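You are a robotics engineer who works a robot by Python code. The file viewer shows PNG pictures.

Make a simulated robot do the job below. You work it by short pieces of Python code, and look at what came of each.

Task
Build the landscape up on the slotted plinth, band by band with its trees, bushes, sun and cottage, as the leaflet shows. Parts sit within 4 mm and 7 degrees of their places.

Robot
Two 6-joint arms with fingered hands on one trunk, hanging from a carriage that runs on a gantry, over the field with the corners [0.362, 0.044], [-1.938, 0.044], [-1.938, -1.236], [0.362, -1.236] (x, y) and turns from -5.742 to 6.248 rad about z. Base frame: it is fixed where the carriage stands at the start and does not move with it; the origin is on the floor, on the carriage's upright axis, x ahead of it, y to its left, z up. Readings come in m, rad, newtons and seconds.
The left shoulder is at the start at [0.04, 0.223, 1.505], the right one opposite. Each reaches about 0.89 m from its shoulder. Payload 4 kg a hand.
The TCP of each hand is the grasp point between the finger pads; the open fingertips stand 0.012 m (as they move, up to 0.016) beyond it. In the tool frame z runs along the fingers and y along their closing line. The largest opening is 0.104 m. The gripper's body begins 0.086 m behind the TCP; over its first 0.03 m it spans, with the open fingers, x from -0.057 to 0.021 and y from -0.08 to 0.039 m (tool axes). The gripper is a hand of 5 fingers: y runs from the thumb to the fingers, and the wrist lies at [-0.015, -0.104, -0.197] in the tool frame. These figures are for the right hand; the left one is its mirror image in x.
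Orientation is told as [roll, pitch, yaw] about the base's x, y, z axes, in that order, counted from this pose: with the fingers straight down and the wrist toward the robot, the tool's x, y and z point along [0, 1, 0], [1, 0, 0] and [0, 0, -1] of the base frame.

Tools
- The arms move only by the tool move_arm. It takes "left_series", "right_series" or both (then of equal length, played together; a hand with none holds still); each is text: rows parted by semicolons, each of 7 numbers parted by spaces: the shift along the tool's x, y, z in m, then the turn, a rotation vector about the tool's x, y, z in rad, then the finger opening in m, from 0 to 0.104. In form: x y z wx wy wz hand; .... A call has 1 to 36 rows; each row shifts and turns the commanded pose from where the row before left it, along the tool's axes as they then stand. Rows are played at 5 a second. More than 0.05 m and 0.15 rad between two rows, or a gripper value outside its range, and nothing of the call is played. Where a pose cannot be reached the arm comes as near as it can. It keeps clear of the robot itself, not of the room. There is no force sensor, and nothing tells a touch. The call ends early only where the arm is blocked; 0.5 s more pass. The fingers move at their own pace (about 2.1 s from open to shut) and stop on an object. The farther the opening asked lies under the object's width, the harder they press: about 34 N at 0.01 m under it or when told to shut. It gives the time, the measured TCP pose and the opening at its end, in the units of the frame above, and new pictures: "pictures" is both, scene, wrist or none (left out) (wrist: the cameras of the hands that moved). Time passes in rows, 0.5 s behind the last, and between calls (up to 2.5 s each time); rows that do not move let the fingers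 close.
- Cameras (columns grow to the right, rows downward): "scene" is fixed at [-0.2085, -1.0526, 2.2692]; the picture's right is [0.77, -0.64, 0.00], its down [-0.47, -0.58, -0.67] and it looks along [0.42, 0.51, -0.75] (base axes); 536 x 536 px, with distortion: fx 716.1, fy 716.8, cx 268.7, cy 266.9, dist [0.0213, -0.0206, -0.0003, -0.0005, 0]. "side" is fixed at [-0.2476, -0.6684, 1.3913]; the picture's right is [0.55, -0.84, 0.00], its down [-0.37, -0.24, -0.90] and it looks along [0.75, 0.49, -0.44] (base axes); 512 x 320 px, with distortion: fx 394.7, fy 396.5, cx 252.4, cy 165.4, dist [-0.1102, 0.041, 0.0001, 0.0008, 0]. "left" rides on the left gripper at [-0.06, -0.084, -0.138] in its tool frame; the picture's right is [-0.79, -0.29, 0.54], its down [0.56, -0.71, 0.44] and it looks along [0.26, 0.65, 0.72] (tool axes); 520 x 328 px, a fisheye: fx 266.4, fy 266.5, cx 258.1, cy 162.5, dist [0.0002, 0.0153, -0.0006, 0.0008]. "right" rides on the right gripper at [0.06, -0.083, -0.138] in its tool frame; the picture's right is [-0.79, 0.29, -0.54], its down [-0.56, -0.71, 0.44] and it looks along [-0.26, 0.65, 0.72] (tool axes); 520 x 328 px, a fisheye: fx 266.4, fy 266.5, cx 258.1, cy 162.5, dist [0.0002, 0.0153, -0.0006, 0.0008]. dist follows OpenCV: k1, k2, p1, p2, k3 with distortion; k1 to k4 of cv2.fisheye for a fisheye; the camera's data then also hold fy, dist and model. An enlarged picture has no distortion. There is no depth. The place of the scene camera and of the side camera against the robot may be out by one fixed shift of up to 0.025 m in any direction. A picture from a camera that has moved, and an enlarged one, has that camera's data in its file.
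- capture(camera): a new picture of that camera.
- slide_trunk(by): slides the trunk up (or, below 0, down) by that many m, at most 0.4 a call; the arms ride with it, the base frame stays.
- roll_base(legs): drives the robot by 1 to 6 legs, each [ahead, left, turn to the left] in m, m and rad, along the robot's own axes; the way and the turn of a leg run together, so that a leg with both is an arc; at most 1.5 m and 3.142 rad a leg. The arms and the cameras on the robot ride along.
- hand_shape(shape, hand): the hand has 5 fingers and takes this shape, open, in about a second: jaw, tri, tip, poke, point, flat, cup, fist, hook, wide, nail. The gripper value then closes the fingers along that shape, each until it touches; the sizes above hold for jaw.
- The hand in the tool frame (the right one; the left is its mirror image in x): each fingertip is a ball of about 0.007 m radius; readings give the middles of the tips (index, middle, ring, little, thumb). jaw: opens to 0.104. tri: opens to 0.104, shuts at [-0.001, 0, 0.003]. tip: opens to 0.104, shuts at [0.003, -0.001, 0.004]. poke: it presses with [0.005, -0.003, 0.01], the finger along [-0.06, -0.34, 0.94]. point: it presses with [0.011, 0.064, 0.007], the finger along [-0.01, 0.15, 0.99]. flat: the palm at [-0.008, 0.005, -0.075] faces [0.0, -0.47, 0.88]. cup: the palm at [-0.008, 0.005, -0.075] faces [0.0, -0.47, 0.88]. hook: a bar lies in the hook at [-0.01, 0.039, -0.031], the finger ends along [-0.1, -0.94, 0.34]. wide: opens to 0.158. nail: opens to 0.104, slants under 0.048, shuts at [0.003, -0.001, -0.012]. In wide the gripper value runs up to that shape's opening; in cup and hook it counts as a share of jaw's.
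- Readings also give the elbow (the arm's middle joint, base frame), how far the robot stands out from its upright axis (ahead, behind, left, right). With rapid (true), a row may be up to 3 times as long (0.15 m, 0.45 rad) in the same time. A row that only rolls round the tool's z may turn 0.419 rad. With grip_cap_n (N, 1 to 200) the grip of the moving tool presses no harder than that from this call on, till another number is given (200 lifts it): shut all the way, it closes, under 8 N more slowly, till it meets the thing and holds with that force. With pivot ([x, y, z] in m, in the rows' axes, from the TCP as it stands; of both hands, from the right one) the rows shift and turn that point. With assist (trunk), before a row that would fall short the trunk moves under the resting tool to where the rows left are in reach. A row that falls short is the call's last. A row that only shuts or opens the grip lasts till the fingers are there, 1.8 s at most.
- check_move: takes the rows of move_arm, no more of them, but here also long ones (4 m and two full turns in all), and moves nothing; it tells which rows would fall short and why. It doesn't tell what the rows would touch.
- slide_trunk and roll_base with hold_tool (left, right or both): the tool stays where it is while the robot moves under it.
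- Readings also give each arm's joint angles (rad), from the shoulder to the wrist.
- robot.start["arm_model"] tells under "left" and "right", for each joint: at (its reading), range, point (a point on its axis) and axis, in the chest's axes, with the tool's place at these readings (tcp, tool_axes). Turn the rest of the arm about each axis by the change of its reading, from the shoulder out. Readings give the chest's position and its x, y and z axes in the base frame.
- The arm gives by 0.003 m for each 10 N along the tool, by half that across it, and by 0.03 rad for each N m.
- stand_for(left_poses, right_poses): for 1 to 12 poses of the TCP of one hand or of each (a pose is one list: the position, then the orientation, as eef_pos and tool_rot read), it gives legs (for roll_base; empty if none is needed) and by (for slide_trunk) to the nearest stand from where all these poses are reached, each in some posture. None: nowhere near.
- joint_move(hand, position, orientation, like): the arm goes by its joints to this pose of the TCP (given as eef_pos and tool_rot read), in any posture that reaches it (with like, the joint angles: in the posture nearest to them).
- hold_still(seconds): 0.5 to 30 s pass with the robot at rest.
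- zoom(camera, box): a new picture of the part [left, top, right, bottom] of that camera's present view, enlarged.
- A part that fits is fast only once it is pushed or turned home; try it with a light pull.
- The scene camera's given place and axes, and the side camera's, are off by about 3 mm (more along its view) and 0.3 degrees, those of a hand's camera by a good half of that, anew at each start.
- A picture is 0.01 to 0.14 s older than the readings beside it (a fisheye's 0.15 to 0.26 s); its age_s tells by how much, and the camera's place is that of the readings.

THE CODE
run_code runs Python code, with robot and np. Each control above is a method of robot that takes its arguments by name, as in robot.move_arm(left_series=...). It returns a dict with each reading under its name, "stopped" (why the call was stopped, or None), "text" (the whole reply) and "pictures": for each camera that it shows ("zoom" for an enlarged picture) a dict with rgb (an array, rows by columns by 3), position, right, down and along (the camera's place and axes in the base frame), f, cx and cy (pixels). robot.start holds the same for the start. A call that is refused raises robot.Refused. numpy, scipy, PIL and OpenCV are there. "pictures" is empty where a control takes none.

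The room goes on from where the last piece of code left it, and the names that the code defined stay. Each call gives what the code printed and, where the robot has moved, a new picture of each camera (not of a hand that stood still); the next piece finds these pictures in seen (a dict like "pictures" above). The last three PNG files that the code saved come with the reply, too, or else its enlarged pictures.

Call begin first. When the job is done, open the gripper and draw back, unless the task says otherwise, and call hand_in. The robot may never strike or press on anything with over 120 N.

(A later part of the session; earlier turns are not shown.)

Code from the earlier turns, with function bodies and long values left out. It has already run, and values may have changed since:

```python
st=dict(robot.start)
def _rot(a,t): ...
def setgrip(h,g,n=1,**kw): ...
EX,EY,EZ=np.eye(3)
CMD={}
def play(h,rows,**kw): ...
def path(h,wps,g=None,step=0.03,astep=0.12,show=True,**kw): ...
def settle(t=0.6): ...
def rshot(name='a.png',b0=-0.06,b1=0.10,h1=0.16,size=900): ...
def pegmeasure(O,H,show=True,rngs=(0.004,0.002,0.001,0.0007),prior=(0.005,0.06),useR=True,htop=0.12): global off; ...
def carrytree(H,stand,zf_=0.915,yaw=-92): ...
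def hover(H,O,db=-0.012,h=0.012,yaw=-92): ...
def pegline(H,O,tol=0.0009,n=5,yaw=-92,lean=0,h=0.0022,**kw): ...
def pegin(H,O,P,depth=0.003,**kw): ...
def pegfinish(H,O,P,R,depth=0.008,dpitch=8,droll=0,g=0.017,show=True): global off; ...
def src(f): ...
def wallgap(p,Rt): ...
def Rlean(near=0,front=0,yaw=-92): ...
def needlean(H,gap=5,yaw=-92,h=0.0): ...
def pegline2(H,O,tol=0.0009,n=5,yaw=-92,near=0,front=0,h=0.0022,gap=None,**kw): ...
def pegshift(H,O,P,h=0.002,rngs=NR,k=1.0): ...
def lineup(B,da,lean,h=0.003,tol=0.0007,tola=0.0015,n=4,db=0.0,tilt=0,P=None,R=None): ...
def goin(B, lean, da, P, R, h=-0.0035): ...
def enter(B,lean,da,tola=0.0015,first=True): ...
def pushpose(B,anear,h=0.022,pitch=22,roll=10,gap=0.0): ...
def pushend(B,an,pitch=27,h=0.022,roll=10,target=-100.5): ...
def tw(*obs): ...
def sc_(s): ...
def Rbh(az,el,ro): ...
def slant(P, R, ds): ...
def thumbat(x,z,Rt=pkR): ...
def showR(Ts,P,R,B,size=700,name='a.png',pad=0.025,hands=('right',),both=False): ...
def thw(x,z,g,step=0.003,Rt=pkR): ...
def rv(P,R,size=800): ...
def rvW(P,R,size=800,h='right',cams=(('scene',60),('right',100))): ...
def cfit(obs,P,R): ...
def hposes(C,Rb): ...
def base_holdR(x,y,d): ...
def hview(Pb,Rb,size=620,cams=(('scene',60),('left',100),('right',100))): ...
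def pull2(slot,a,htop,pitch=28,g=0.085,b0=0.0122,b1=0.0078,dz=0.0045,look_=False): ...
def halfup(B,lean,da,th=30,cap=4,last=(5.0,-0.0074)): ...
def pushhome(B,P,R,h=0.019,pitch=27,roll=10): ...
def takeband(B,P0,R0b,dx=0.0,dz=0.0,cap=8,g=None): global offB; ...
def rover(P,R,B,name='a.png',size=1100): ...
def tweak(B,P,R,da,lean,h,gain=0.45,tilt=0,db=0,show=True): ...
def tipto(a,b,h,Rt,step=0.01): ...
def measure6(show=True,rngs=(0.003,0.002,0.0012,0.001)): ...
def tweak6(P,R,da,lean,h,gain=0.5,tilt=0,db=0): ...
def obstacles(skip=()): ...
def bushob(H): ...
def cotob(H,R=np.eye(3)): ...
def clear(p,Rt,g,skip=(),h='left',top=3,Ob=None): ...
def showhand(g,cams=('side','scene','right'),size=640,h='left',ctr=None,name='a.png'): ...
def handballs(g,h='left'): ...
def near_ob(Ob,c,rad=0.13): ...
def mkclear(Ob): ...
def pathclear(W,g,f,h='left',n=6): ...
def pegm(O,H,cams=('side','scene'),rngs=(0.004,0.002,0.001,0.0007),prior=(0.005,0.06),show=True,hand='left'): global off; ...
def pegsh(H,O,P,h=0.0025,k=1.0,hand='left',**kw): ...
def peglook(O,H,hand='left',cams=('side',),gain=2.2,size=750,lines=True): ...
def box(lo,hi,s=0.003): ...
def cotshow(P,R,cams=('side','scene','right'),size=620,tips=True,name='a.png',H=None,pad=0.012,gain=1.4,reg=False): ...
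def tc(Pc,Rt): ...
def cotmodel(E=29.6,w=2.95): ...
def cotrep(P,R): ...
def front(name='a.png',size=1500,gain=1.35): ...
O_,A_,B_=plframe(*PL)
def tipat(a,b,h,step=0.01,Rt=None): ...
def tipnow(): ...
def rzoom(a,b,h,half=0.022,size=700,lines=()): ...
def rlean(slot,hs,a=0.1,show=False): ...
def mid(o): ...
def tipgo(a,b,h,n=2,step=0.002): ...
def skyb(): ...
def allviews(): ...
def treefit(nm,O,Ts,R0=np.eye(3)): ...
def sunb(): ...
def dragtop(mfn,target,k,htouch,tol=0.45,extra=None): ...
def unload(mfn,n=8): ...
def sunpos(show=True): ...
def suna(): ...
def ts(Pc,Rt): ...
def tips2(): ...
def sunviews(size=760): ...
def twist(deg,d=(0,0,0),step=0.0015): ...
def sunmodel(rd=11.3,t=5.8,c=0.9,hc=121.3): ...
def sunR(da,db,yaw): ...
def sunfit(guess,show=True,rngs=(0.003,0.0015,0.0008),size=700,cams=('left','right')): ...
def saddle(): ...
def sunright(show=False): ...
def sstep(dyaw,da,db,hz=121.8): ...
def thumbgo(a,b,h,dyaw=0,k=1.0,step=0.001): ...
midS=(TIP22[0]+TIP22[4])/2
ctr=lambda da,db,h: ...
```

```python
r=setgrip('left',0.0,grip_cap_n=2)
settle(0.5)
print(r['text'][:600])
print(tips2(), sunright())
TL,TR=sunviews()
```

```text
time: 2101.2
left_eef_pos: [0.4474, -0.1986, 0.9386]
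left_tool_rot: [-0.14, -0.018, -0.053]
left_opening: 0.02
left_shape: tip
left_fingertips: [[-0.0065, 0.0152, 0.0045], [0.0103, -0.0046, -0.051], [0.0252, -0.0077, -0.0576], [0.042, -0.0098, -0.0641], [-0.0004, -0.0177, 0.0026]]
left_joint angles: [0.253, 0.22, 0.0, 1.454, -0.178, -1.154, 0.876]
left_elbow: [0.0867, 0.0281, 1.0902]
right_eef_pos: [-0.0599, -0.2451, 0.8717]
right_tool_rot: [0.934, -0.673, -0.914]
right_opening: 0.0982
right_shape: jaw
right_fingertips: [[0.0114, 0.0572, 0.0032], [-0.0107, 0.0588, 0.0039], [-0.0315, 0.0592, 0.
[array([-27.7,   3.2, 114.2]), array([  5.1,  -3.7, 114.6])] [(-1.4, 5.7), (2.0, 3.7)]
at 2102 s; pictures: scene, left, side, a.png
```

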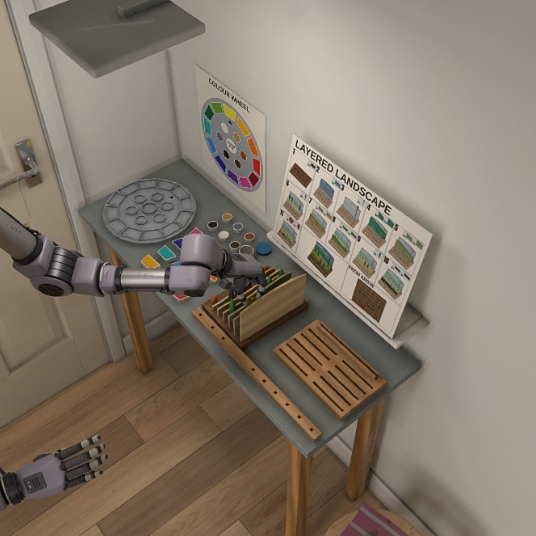

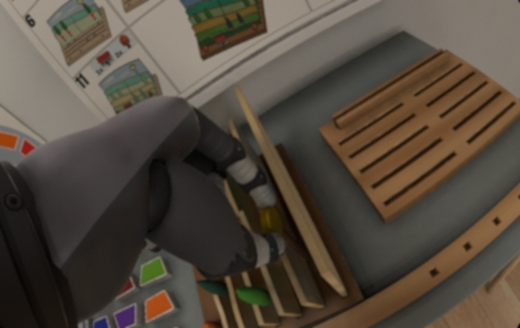

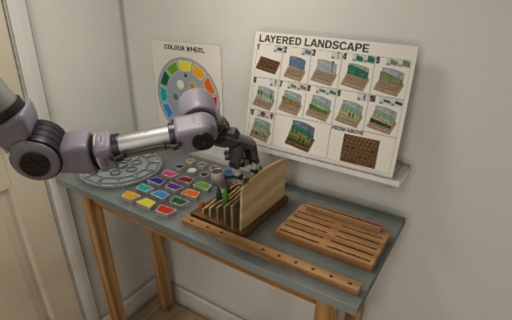

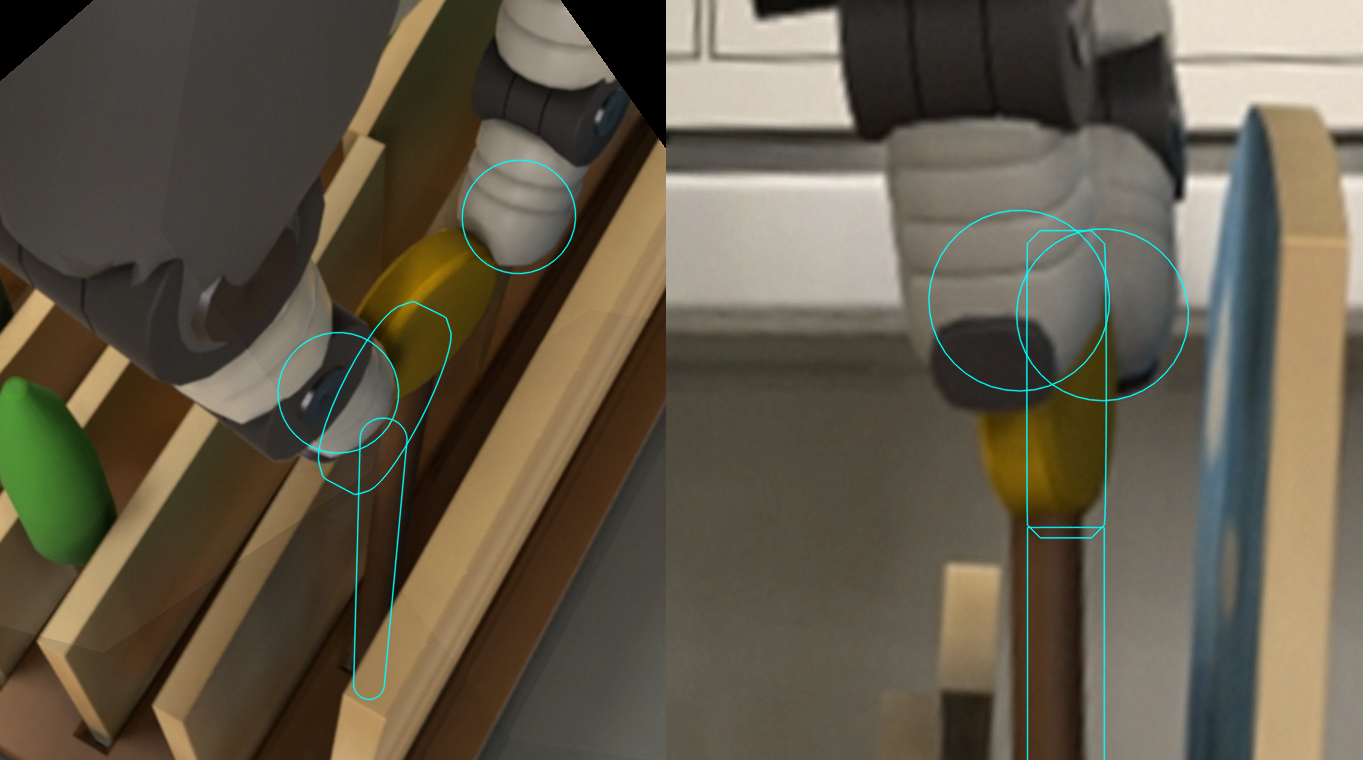

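```python
twist(6.0,(6.0,0.6,0),step=0.001)
print(tips2(), sunright(), st['left_opening'] if 'left_opening' in st else None)
TL,TR=sunviews()
```

```text
[array([-22. ,   2.1, 113. ]), array([ 12. ,  -2.4, 113.2])] [(-1.2, 5.8), (2.8, 0.7)] 0.0161
at 2104 s; pictures: scene, left, side, a.png
```

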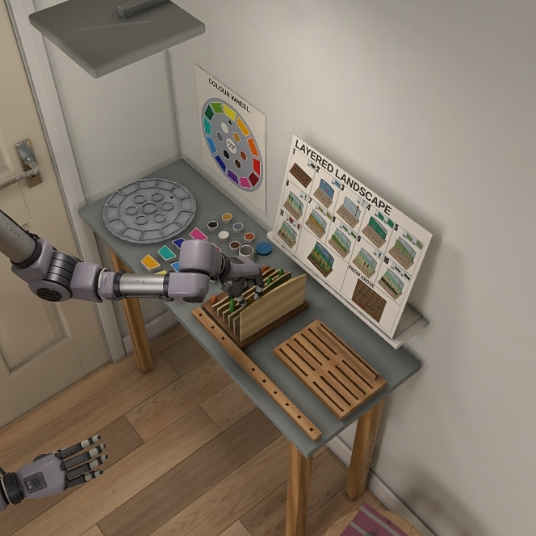

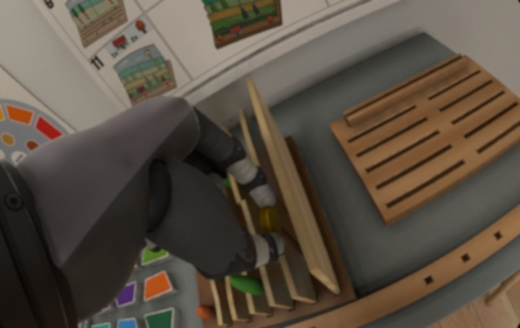

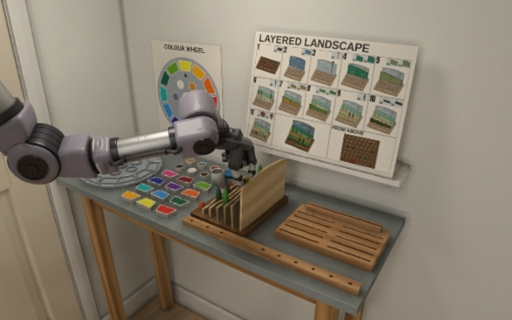

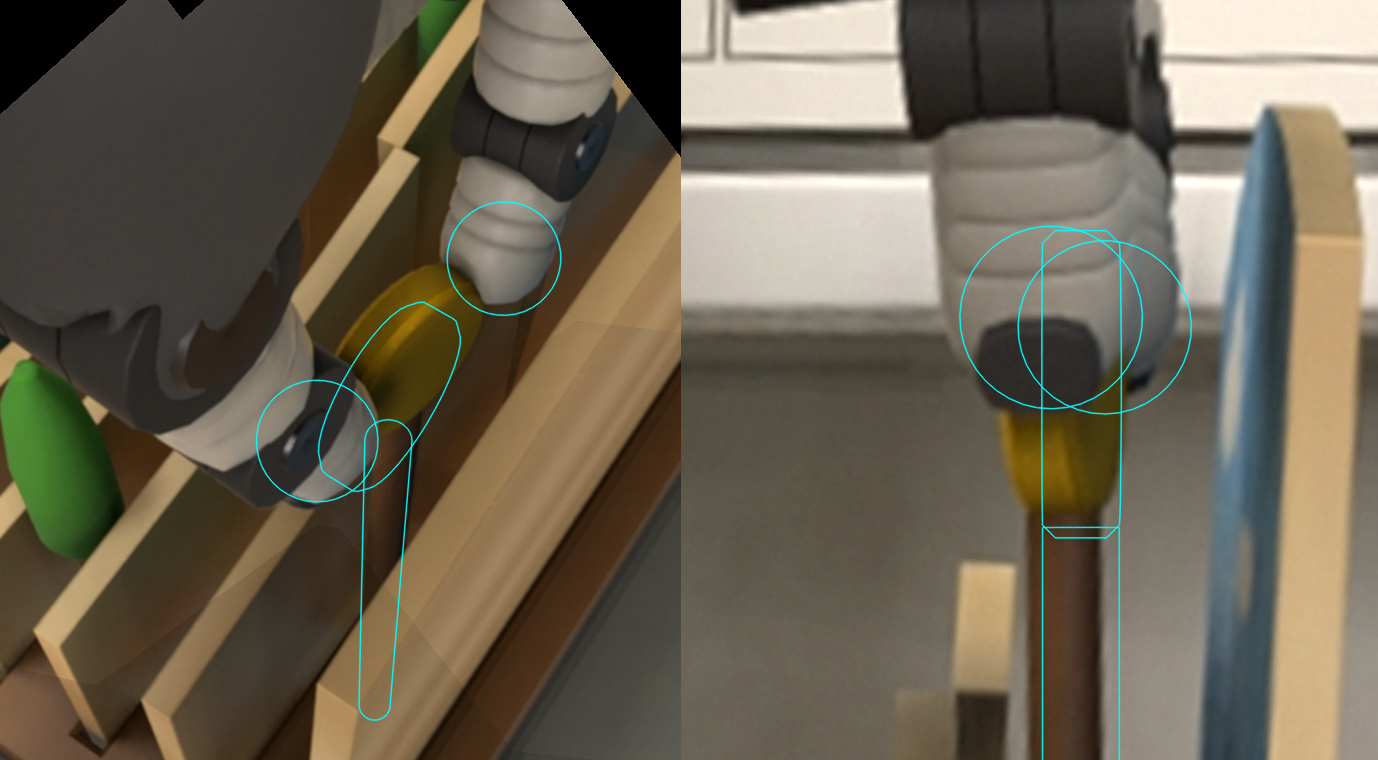

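```python
twist(7.0,(4.5,1.0,0),step=0.001)
print(tips2(), sunright(), st['left_opening'])
sg=sunfit((0,0,-2),show=False,cams=('left','right'))
TL,TR=sunviews()
```

```text
[array([-15.1,   1.2, 113.9]), array([ 19.3,   1.6, 113.7])] [(-0.0, 5.8), (nan, nan)] 0.0161
sun da,db,yaw (np.float64(0.4), np.float64(0.0), 0.6) h 109.3 [25, 29]
at 2107 s; pictures: scene, left, side, a.png
```

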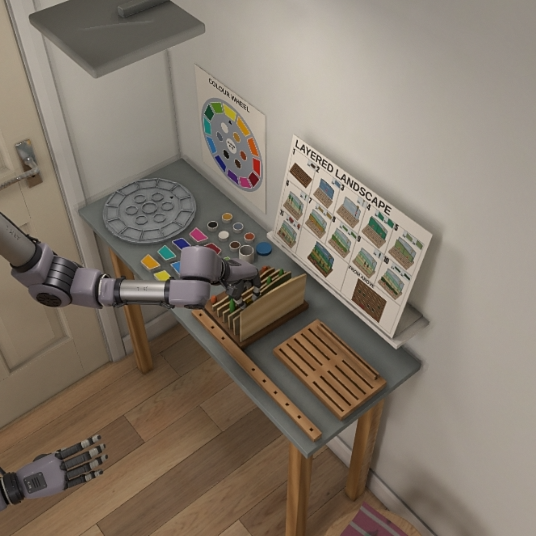

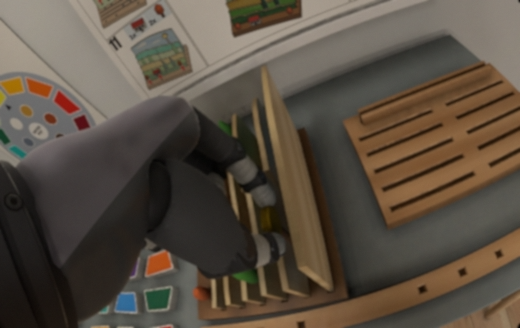

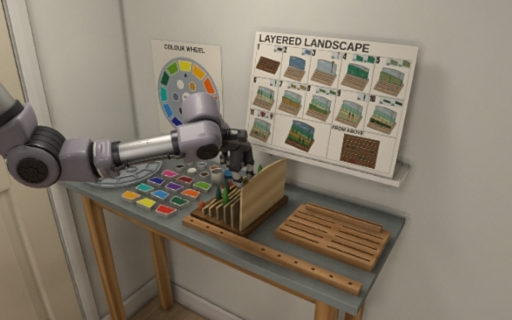

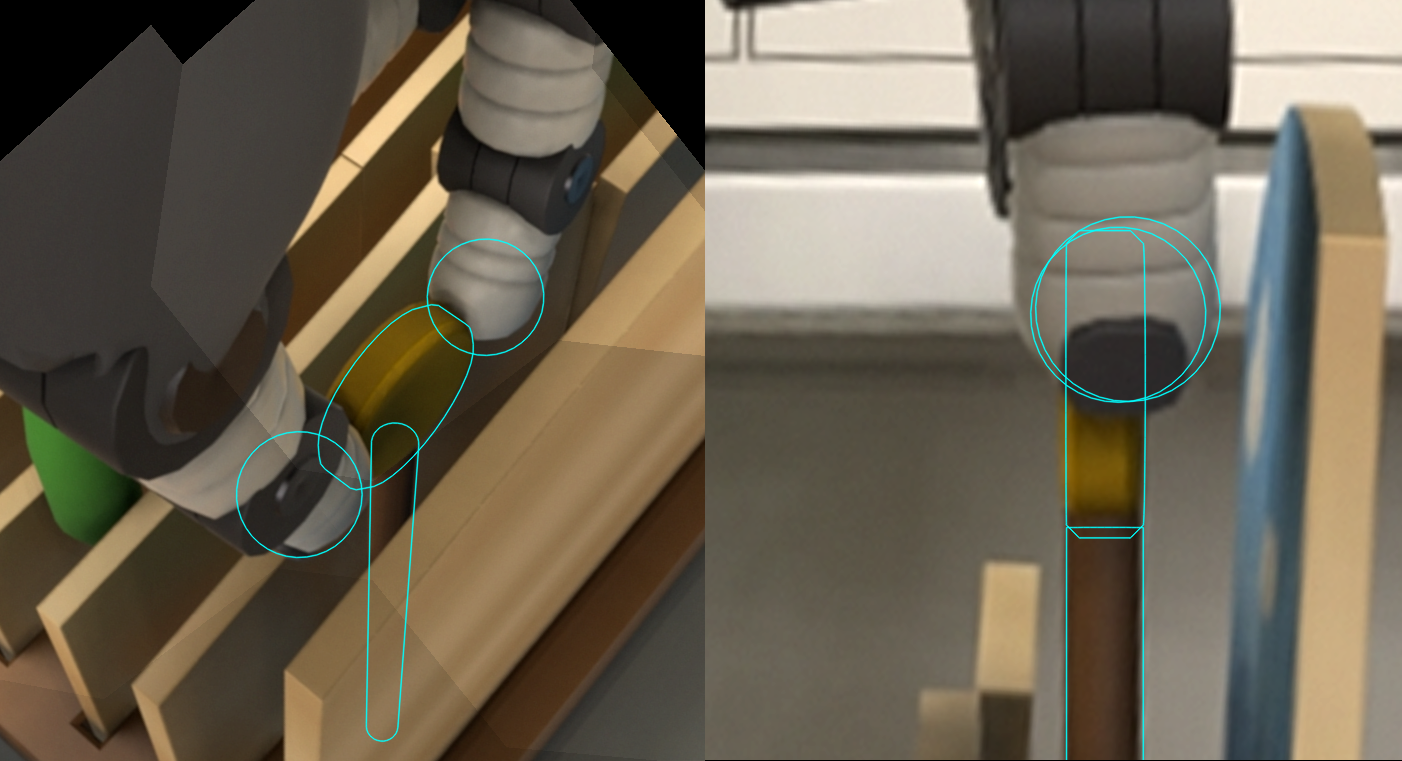

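```python
r=setgrip('left',0.030)
settle(1.5)
print(tips2(), sunright(), st['left_opening'])
sg=sunfit((0,0,0),show=False,cams=('left','right'))
TL,TR=sunviews()
```

```text
[array([-22.5,   1.4, 113.6]), array([ 23.2,   4.3, 112.8])] [(-6.8, 5.9), (-8.3, 6.1)] 0.0269
sun da,db,yaw (np.float64(1.8), np.float64(-1.8), 15.4) h 109.3 [12, 4]
at 2110 s; pictures: scene, left, side, a.png
```

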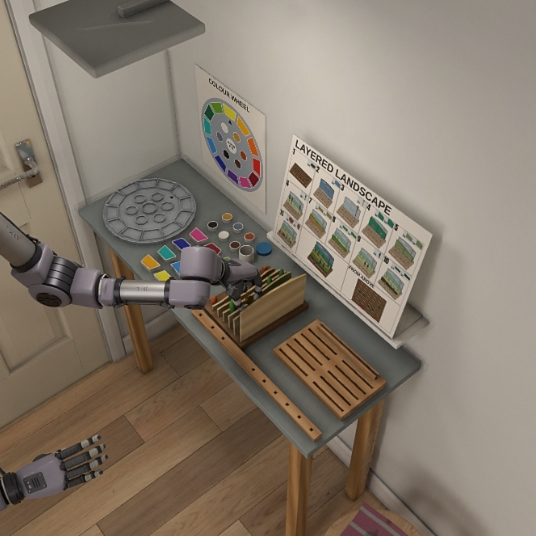

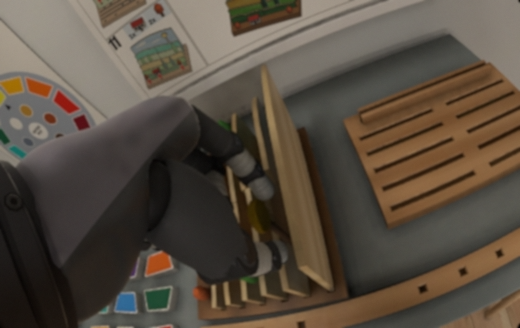

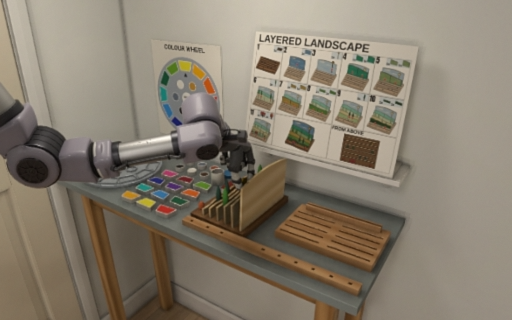

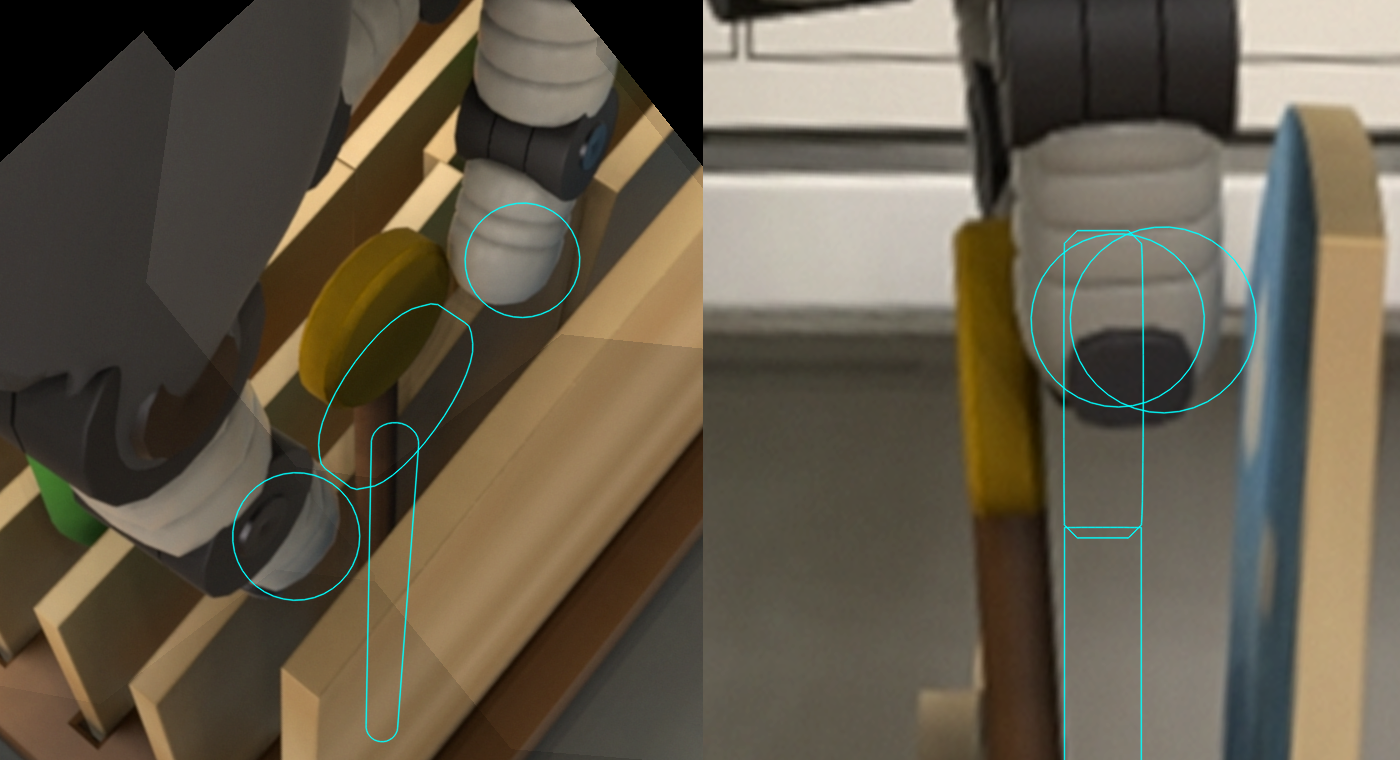

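```python
for g in ((-3,-8,0),(-6,-8,0),(0,-8,0)):
    sg=sunfit(g,show=False,cams=('left','right'))
sg=sunfit((-4,-8,0),show=True,cams=('left','right','side'))
print(skyb())
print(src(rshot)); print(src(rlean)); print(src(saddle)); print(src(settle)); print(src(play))
```

```text
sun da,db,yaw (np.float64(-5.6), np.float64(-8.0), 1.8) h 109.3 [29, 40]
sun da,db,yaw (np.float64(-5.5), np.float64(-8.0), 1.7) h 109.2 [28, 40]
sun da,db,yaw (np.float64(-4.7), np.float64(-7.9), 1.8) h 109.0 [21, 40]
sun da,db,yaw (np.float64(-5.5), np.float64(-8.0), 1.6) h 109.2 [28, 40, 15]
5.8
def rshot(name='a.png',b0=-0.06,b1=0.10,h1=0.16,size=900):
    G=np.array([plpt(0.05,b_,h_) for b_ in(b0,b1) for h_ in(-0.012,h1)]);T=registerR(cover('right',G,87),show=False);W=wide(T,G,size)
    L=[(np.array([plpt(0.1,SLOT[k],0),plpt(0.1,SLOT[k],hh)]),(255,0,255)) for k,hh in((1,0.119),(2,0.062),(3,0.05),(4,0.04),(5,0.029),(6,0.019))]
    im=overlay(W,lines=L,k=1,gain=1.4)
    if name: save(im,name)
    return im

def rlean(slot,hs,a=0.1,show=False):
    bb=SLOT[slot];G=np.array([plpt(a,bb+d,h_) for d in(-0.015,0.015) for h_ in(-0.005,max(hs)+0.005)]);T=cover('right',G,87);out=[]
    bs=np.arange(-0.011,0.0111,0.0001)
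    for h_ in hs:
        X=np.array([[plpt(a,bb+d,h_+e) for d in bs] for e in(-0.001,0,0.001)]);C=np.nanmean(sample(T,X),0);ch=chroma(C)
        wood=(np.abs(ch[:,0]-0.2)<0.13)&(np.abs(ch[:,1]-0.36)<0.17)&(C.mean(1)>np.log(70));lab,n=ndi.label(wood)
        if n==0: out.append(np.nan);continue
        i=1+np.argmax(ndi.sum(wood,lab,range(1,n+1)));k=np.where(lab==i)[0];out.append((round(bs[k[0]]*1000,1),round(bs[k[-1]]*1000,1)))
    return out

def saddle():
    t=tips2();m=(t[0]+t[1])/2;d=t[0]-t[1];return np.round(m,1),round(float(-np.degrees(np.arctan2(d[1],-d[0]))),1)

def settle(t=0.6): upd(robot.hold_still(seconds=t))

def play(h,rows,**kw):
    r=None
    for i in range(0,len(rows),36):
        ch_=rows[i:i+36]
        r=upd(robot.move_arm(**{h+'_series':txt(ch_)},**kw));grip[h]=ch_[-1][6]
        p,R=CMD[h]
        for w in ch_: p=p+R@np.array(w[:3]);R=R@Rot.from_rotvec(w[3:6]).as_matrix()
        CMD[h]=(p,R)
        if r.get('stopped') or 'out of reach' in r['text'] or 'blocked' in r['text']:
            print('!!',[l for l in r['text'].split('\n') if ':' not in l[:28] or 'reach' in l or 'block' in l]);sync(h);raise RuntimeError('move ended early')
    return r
at 2110 s; pictures: a.png
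```

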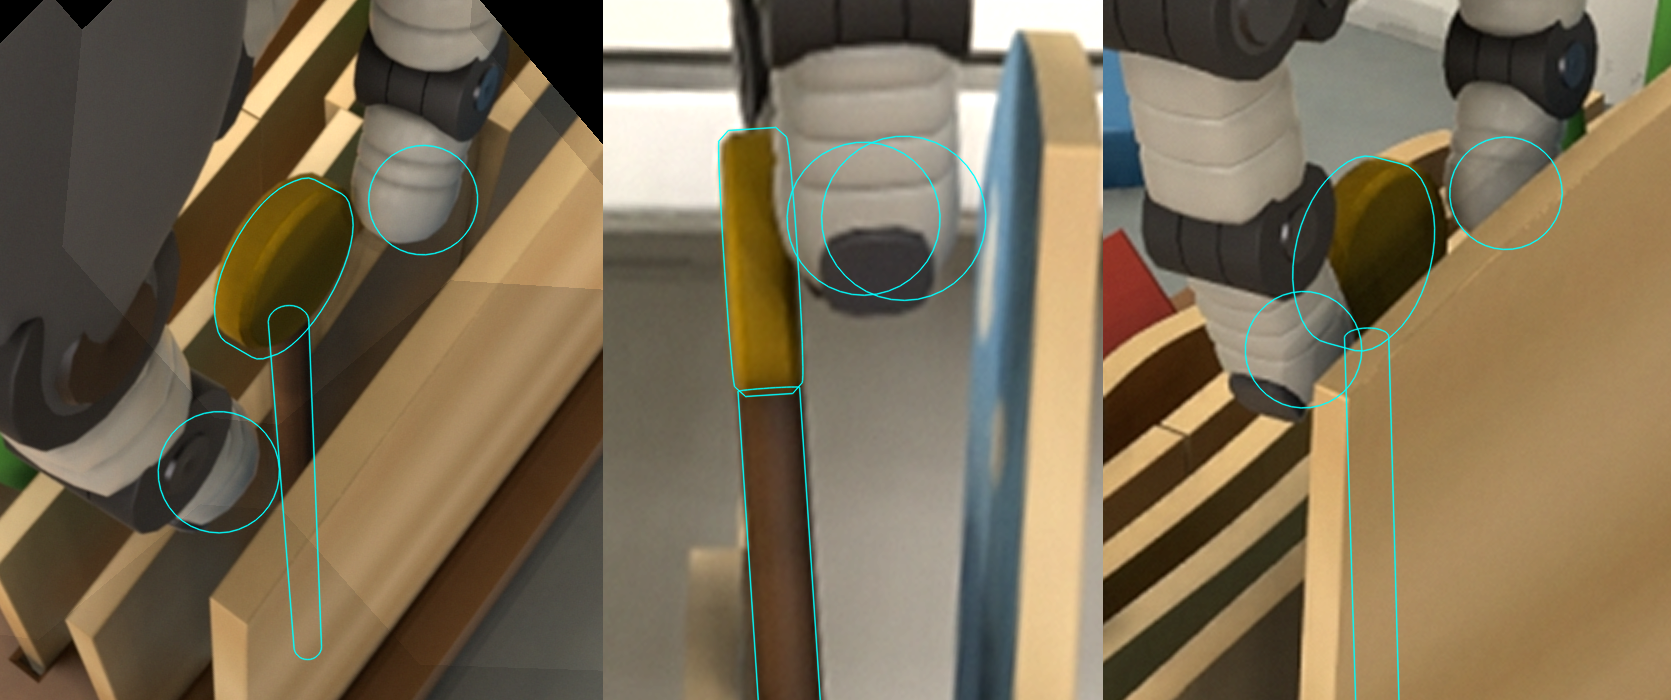

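```python
r=setgrip('left',0.037); settle(0.6)
print(tips2(), sunright())
sg=sunfit(sg,show=False)
twist(0.5,(-5.5,-9.0,0),step=0.002)
print(tips2(), sunright())
sg=sunfit(sg,show=True,cams=('left','right','side'))
```

```text
[array([-24.5,   2. , 113.6]), array([ 25.6,   3.8, 112.4])] [(-6.7, 6.0), (-8.2, 6.2)]
sun da,db,yaw (np.float64(-6.1), np.float64(-7.9), -0.9) h 109.0 [31, 40]
[array([-31.2,  -8.8, 113.1]), array([ 18.8,  -6.7, 111.9])] [(-6.7, 6.0), (nan, nan)]
sun da,db,yaw (np.float64(-7.5), np.float64(-7.6), 2.0) h 108.4 [14, 27, 23]
at 2117 s; pictures: scene, left, side, a.png
```

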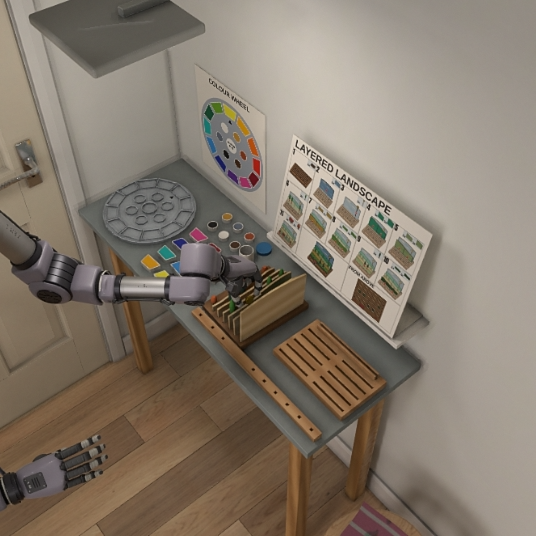

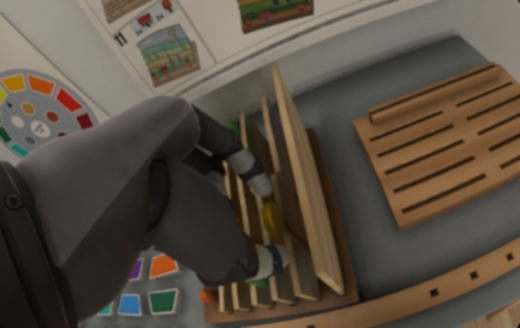

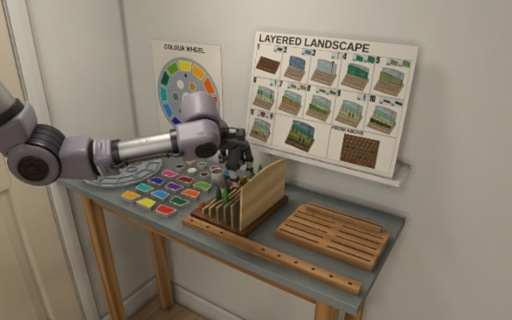

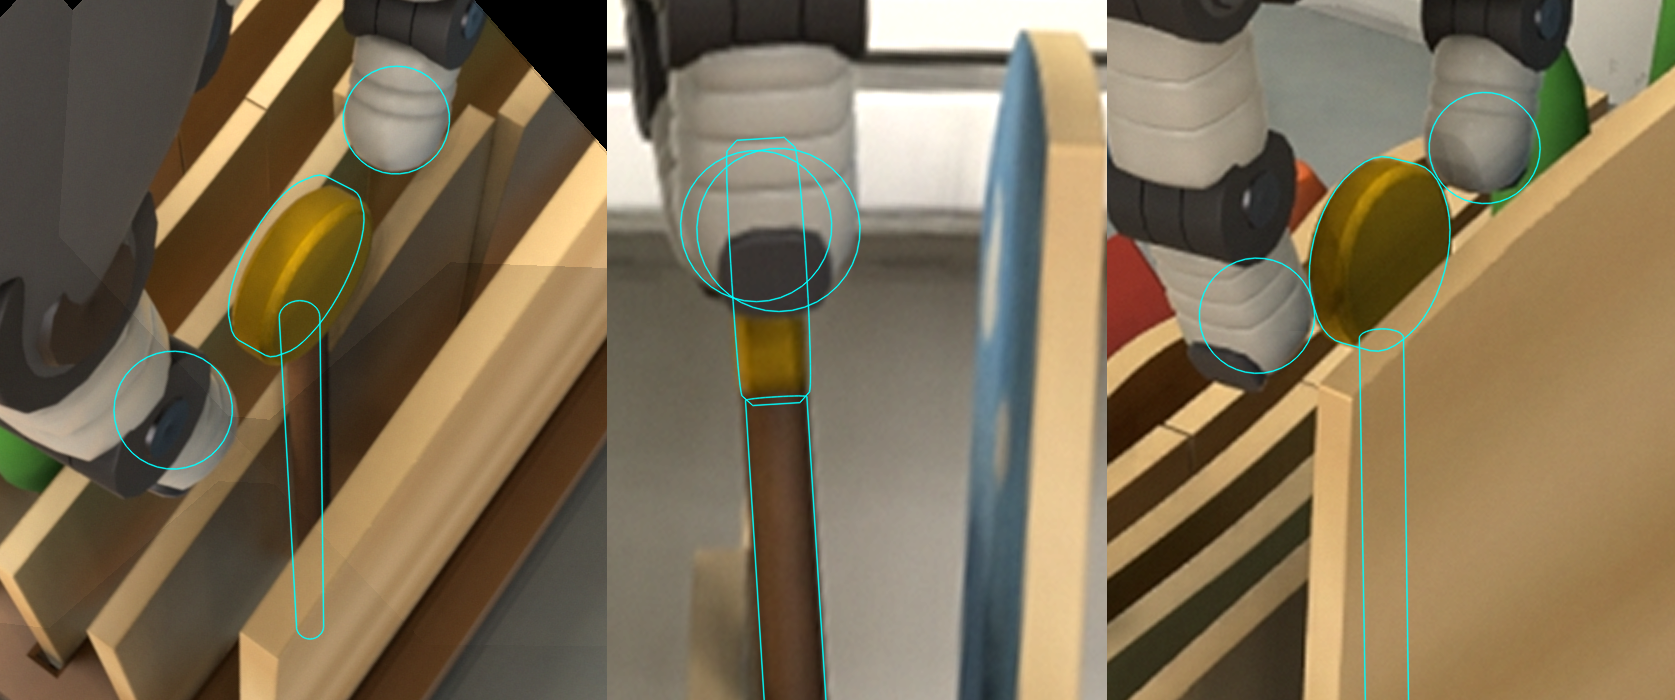

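```python
r=setgrip('left',0.026); settle(0.5)
print(tips2(), sunright())
r=setgrip('left',0.0,grip_cap_n=1.5); settle(0.6)
print(tips2(), sunright(), st['left_opening'])
sg=sunfit((-6,-8,0),show=True,cams=('left','right','side'))
```

```text
[array([-26.2,  -9.3, 113.8]), array([ 14.9,  -7.6, 113.3])] [(-6.6, 5.8), (nan, nan)]
[array([-24.6,  -7.6, 113.8]), array([  9.9,  -7.9, 113.3])] [(-6.7, 6.1), (nan, nan)] 0.0206
sun da,db,yaw (np.float64(-7.9), np.float64(-7.7), -0.5) h 108.5 [9, 26, 17]
at 2121 s; pictures: scene, left, side, a.png
```

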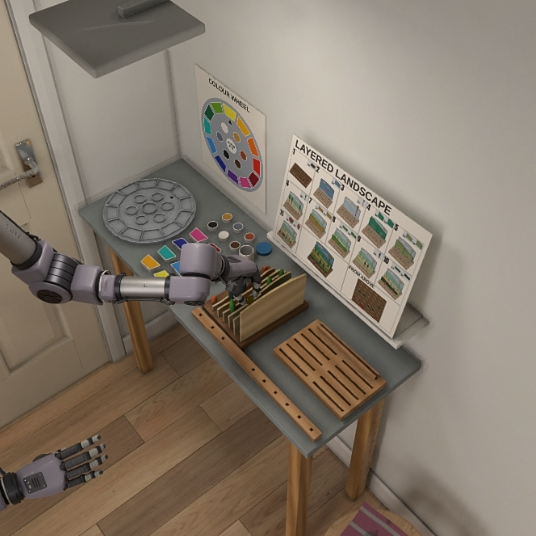

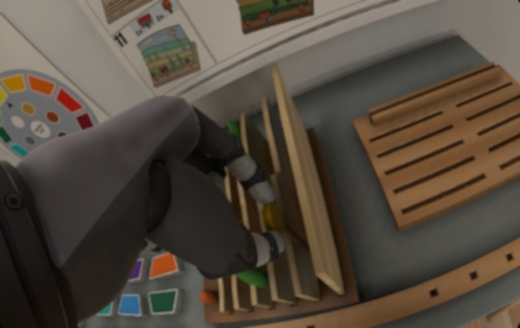

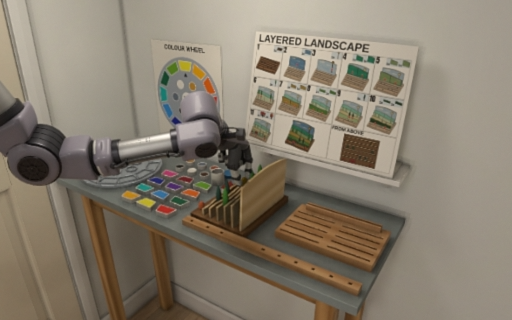

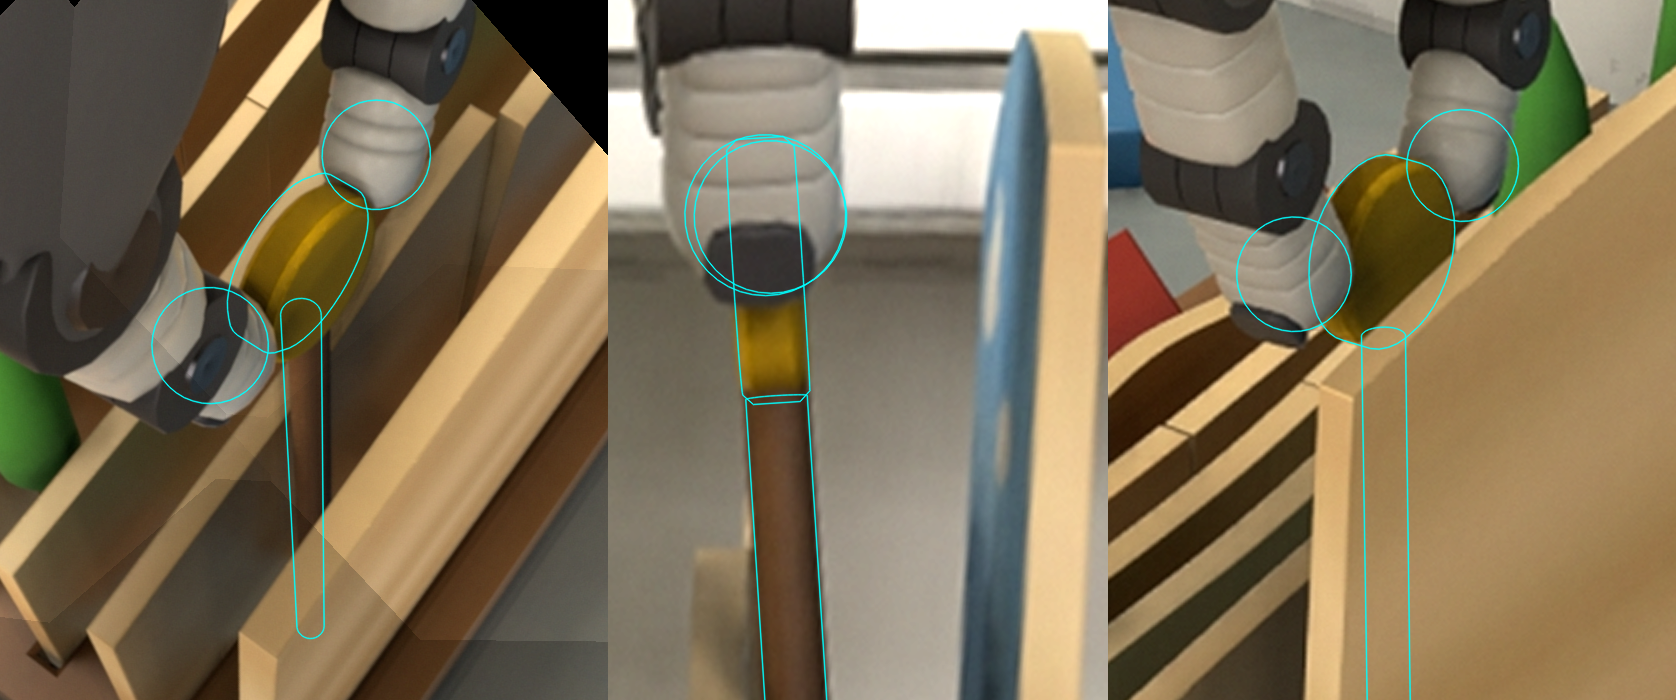

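```python
def swingsun(da,db,deg=0.0,dh=0.0,step=0.001):
    p,Rt=CMD['left'];c=p+Rt@midS
    Rn=_rot(EZ,np.radians(deg))@_rot(B_,da/122.0)@Rt
    dd=(A_*da+B_*db+np.array(EZ)*dh)/1000
    path('left',[(c+dd-Rn@midS,Rn,None,step)],astep=0.012,show=False);settle(0.6)
print(np.cross(B_,EZ),A_)
swingsun(7.0,8.0)
print(tips2(), sunright(), st['left_opening'])
sg=sunfit((0,0,0),show=True,cams=('left','right','side'))
```

```text
[-0.9994  0.0348  0.    ] [-0.9994  0.0348 -0.    ]
[array([-17.2,  -0.5, 114.6]), array([ 17.2,  -0.9, 111.9])] [(0.3, 5.9), (nan, nan)] 0.0208
sun da,db,yaw (np.float64(-0.3), np.float64(0.6), -2.2) h 109.1 [26, 27, 10]
at 2124 s; pictures: scene, left, side, a.png
```

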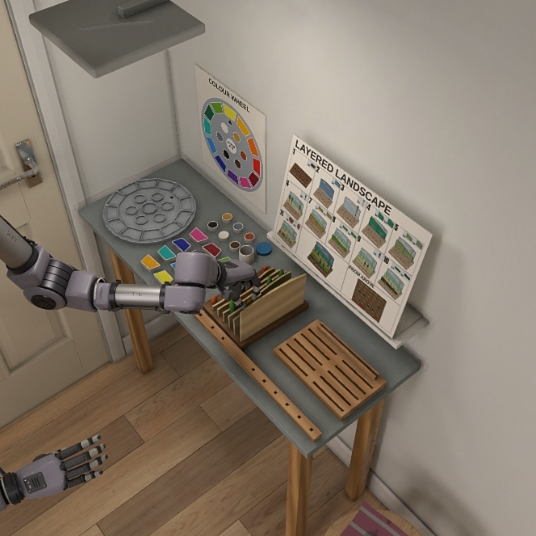

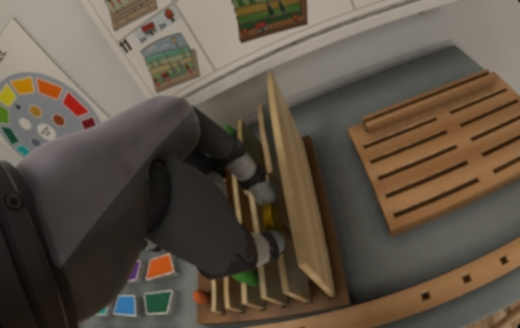

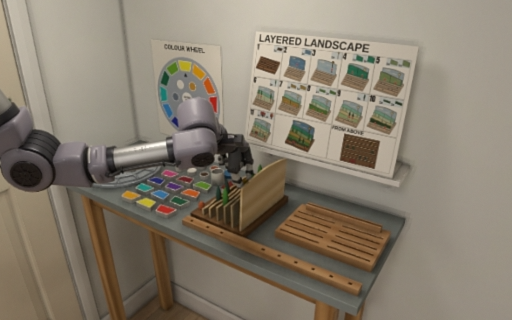

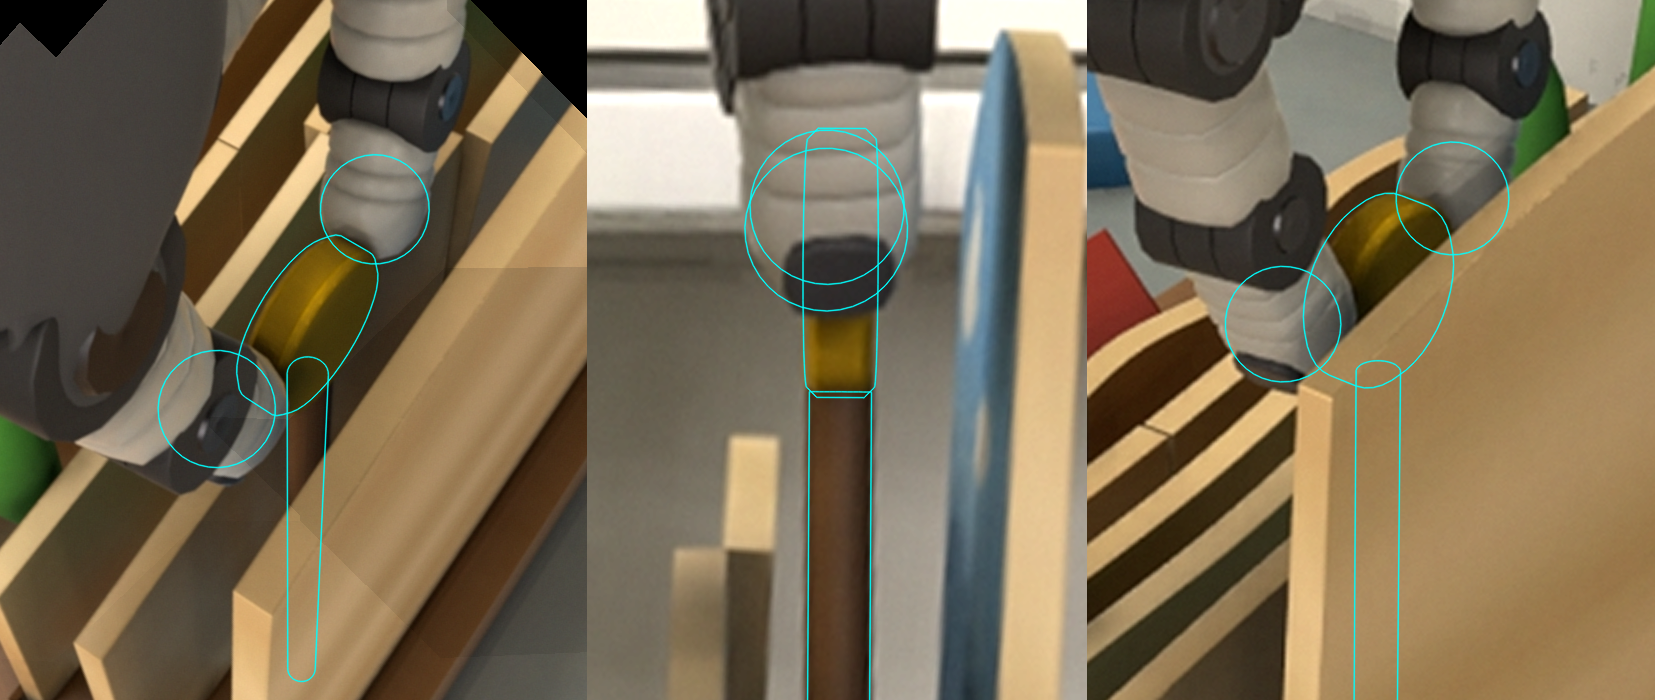

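```python
r=setgrip('left',0.0185); settle(1.0)
print(tips2(), sunright(), st['left_opening'])
r=setgrip('left',0.0217); settle(1.5)
print(tips2(), sunright(), st['left_opening'])
sg=sunfit((0,0,0),show=True,cams=('left','right','side'))
```

```text
[array([-17.3,  -0.5, 114.6]), array([ 17.1,  -0.9, 111.9])] [(0.3, 5.8), (nan, nan)] 0.0208
[array([-16.3,  -0.3, 114.3]), array([ 20.1,   0.5, 111. ])] [(0.3, 5.9), (nan, nan)] 0.0221
sun da,db,yaw (np.float64(0.2), np.float64(0.7), -0.3) h 108.9 [23, 26, 11]
at 2127 s; pictures: scene, side, a.png
```

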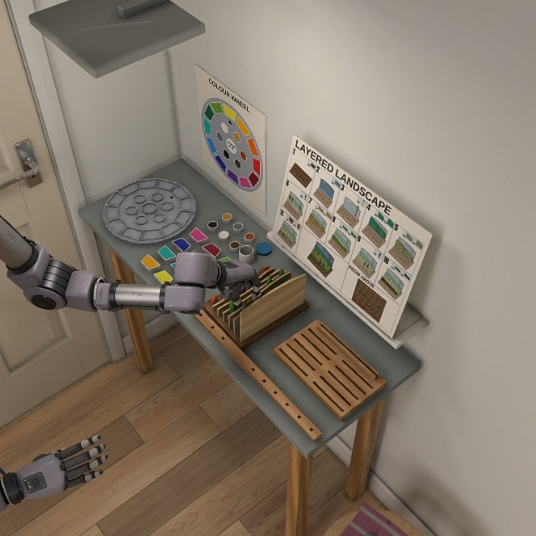

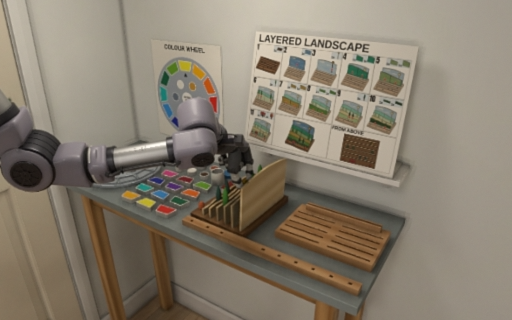

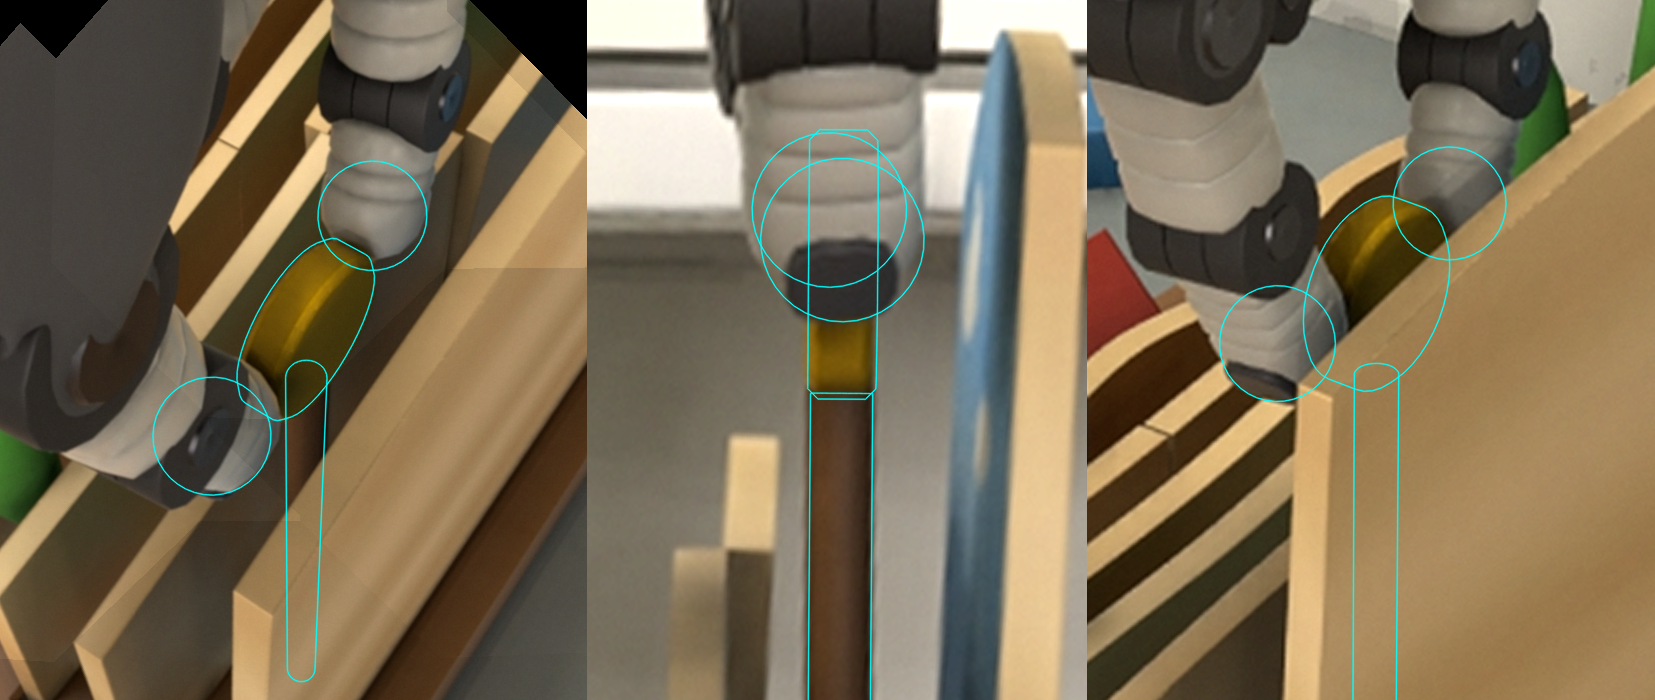

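```python
for g in (0.0249,0.0281,0.0313,0.036):
    r=setgrip('left',g); settle(1.2)
    s=sunright(); print(g,tips2(), s, st['left_opening'])
    if abs(s[0][0])>2.5: break
sg=sunfit((0,0,0),show=True,cams=('left','right','side'))
```

```text
0.0249 [array([-18.9,  -1.2, 114.9]), array([ 21.5,   0.1, 111.3])] [(-6.6, 6.0), (-8.5, 5.8)] 0.0256
sun da,db,yaw (np.float64(3.7), np.float64(-1.1), 10.7) h 109.3 [10, 0, 15]
at 2129 s; pictures: scene, left, side, a.png
```

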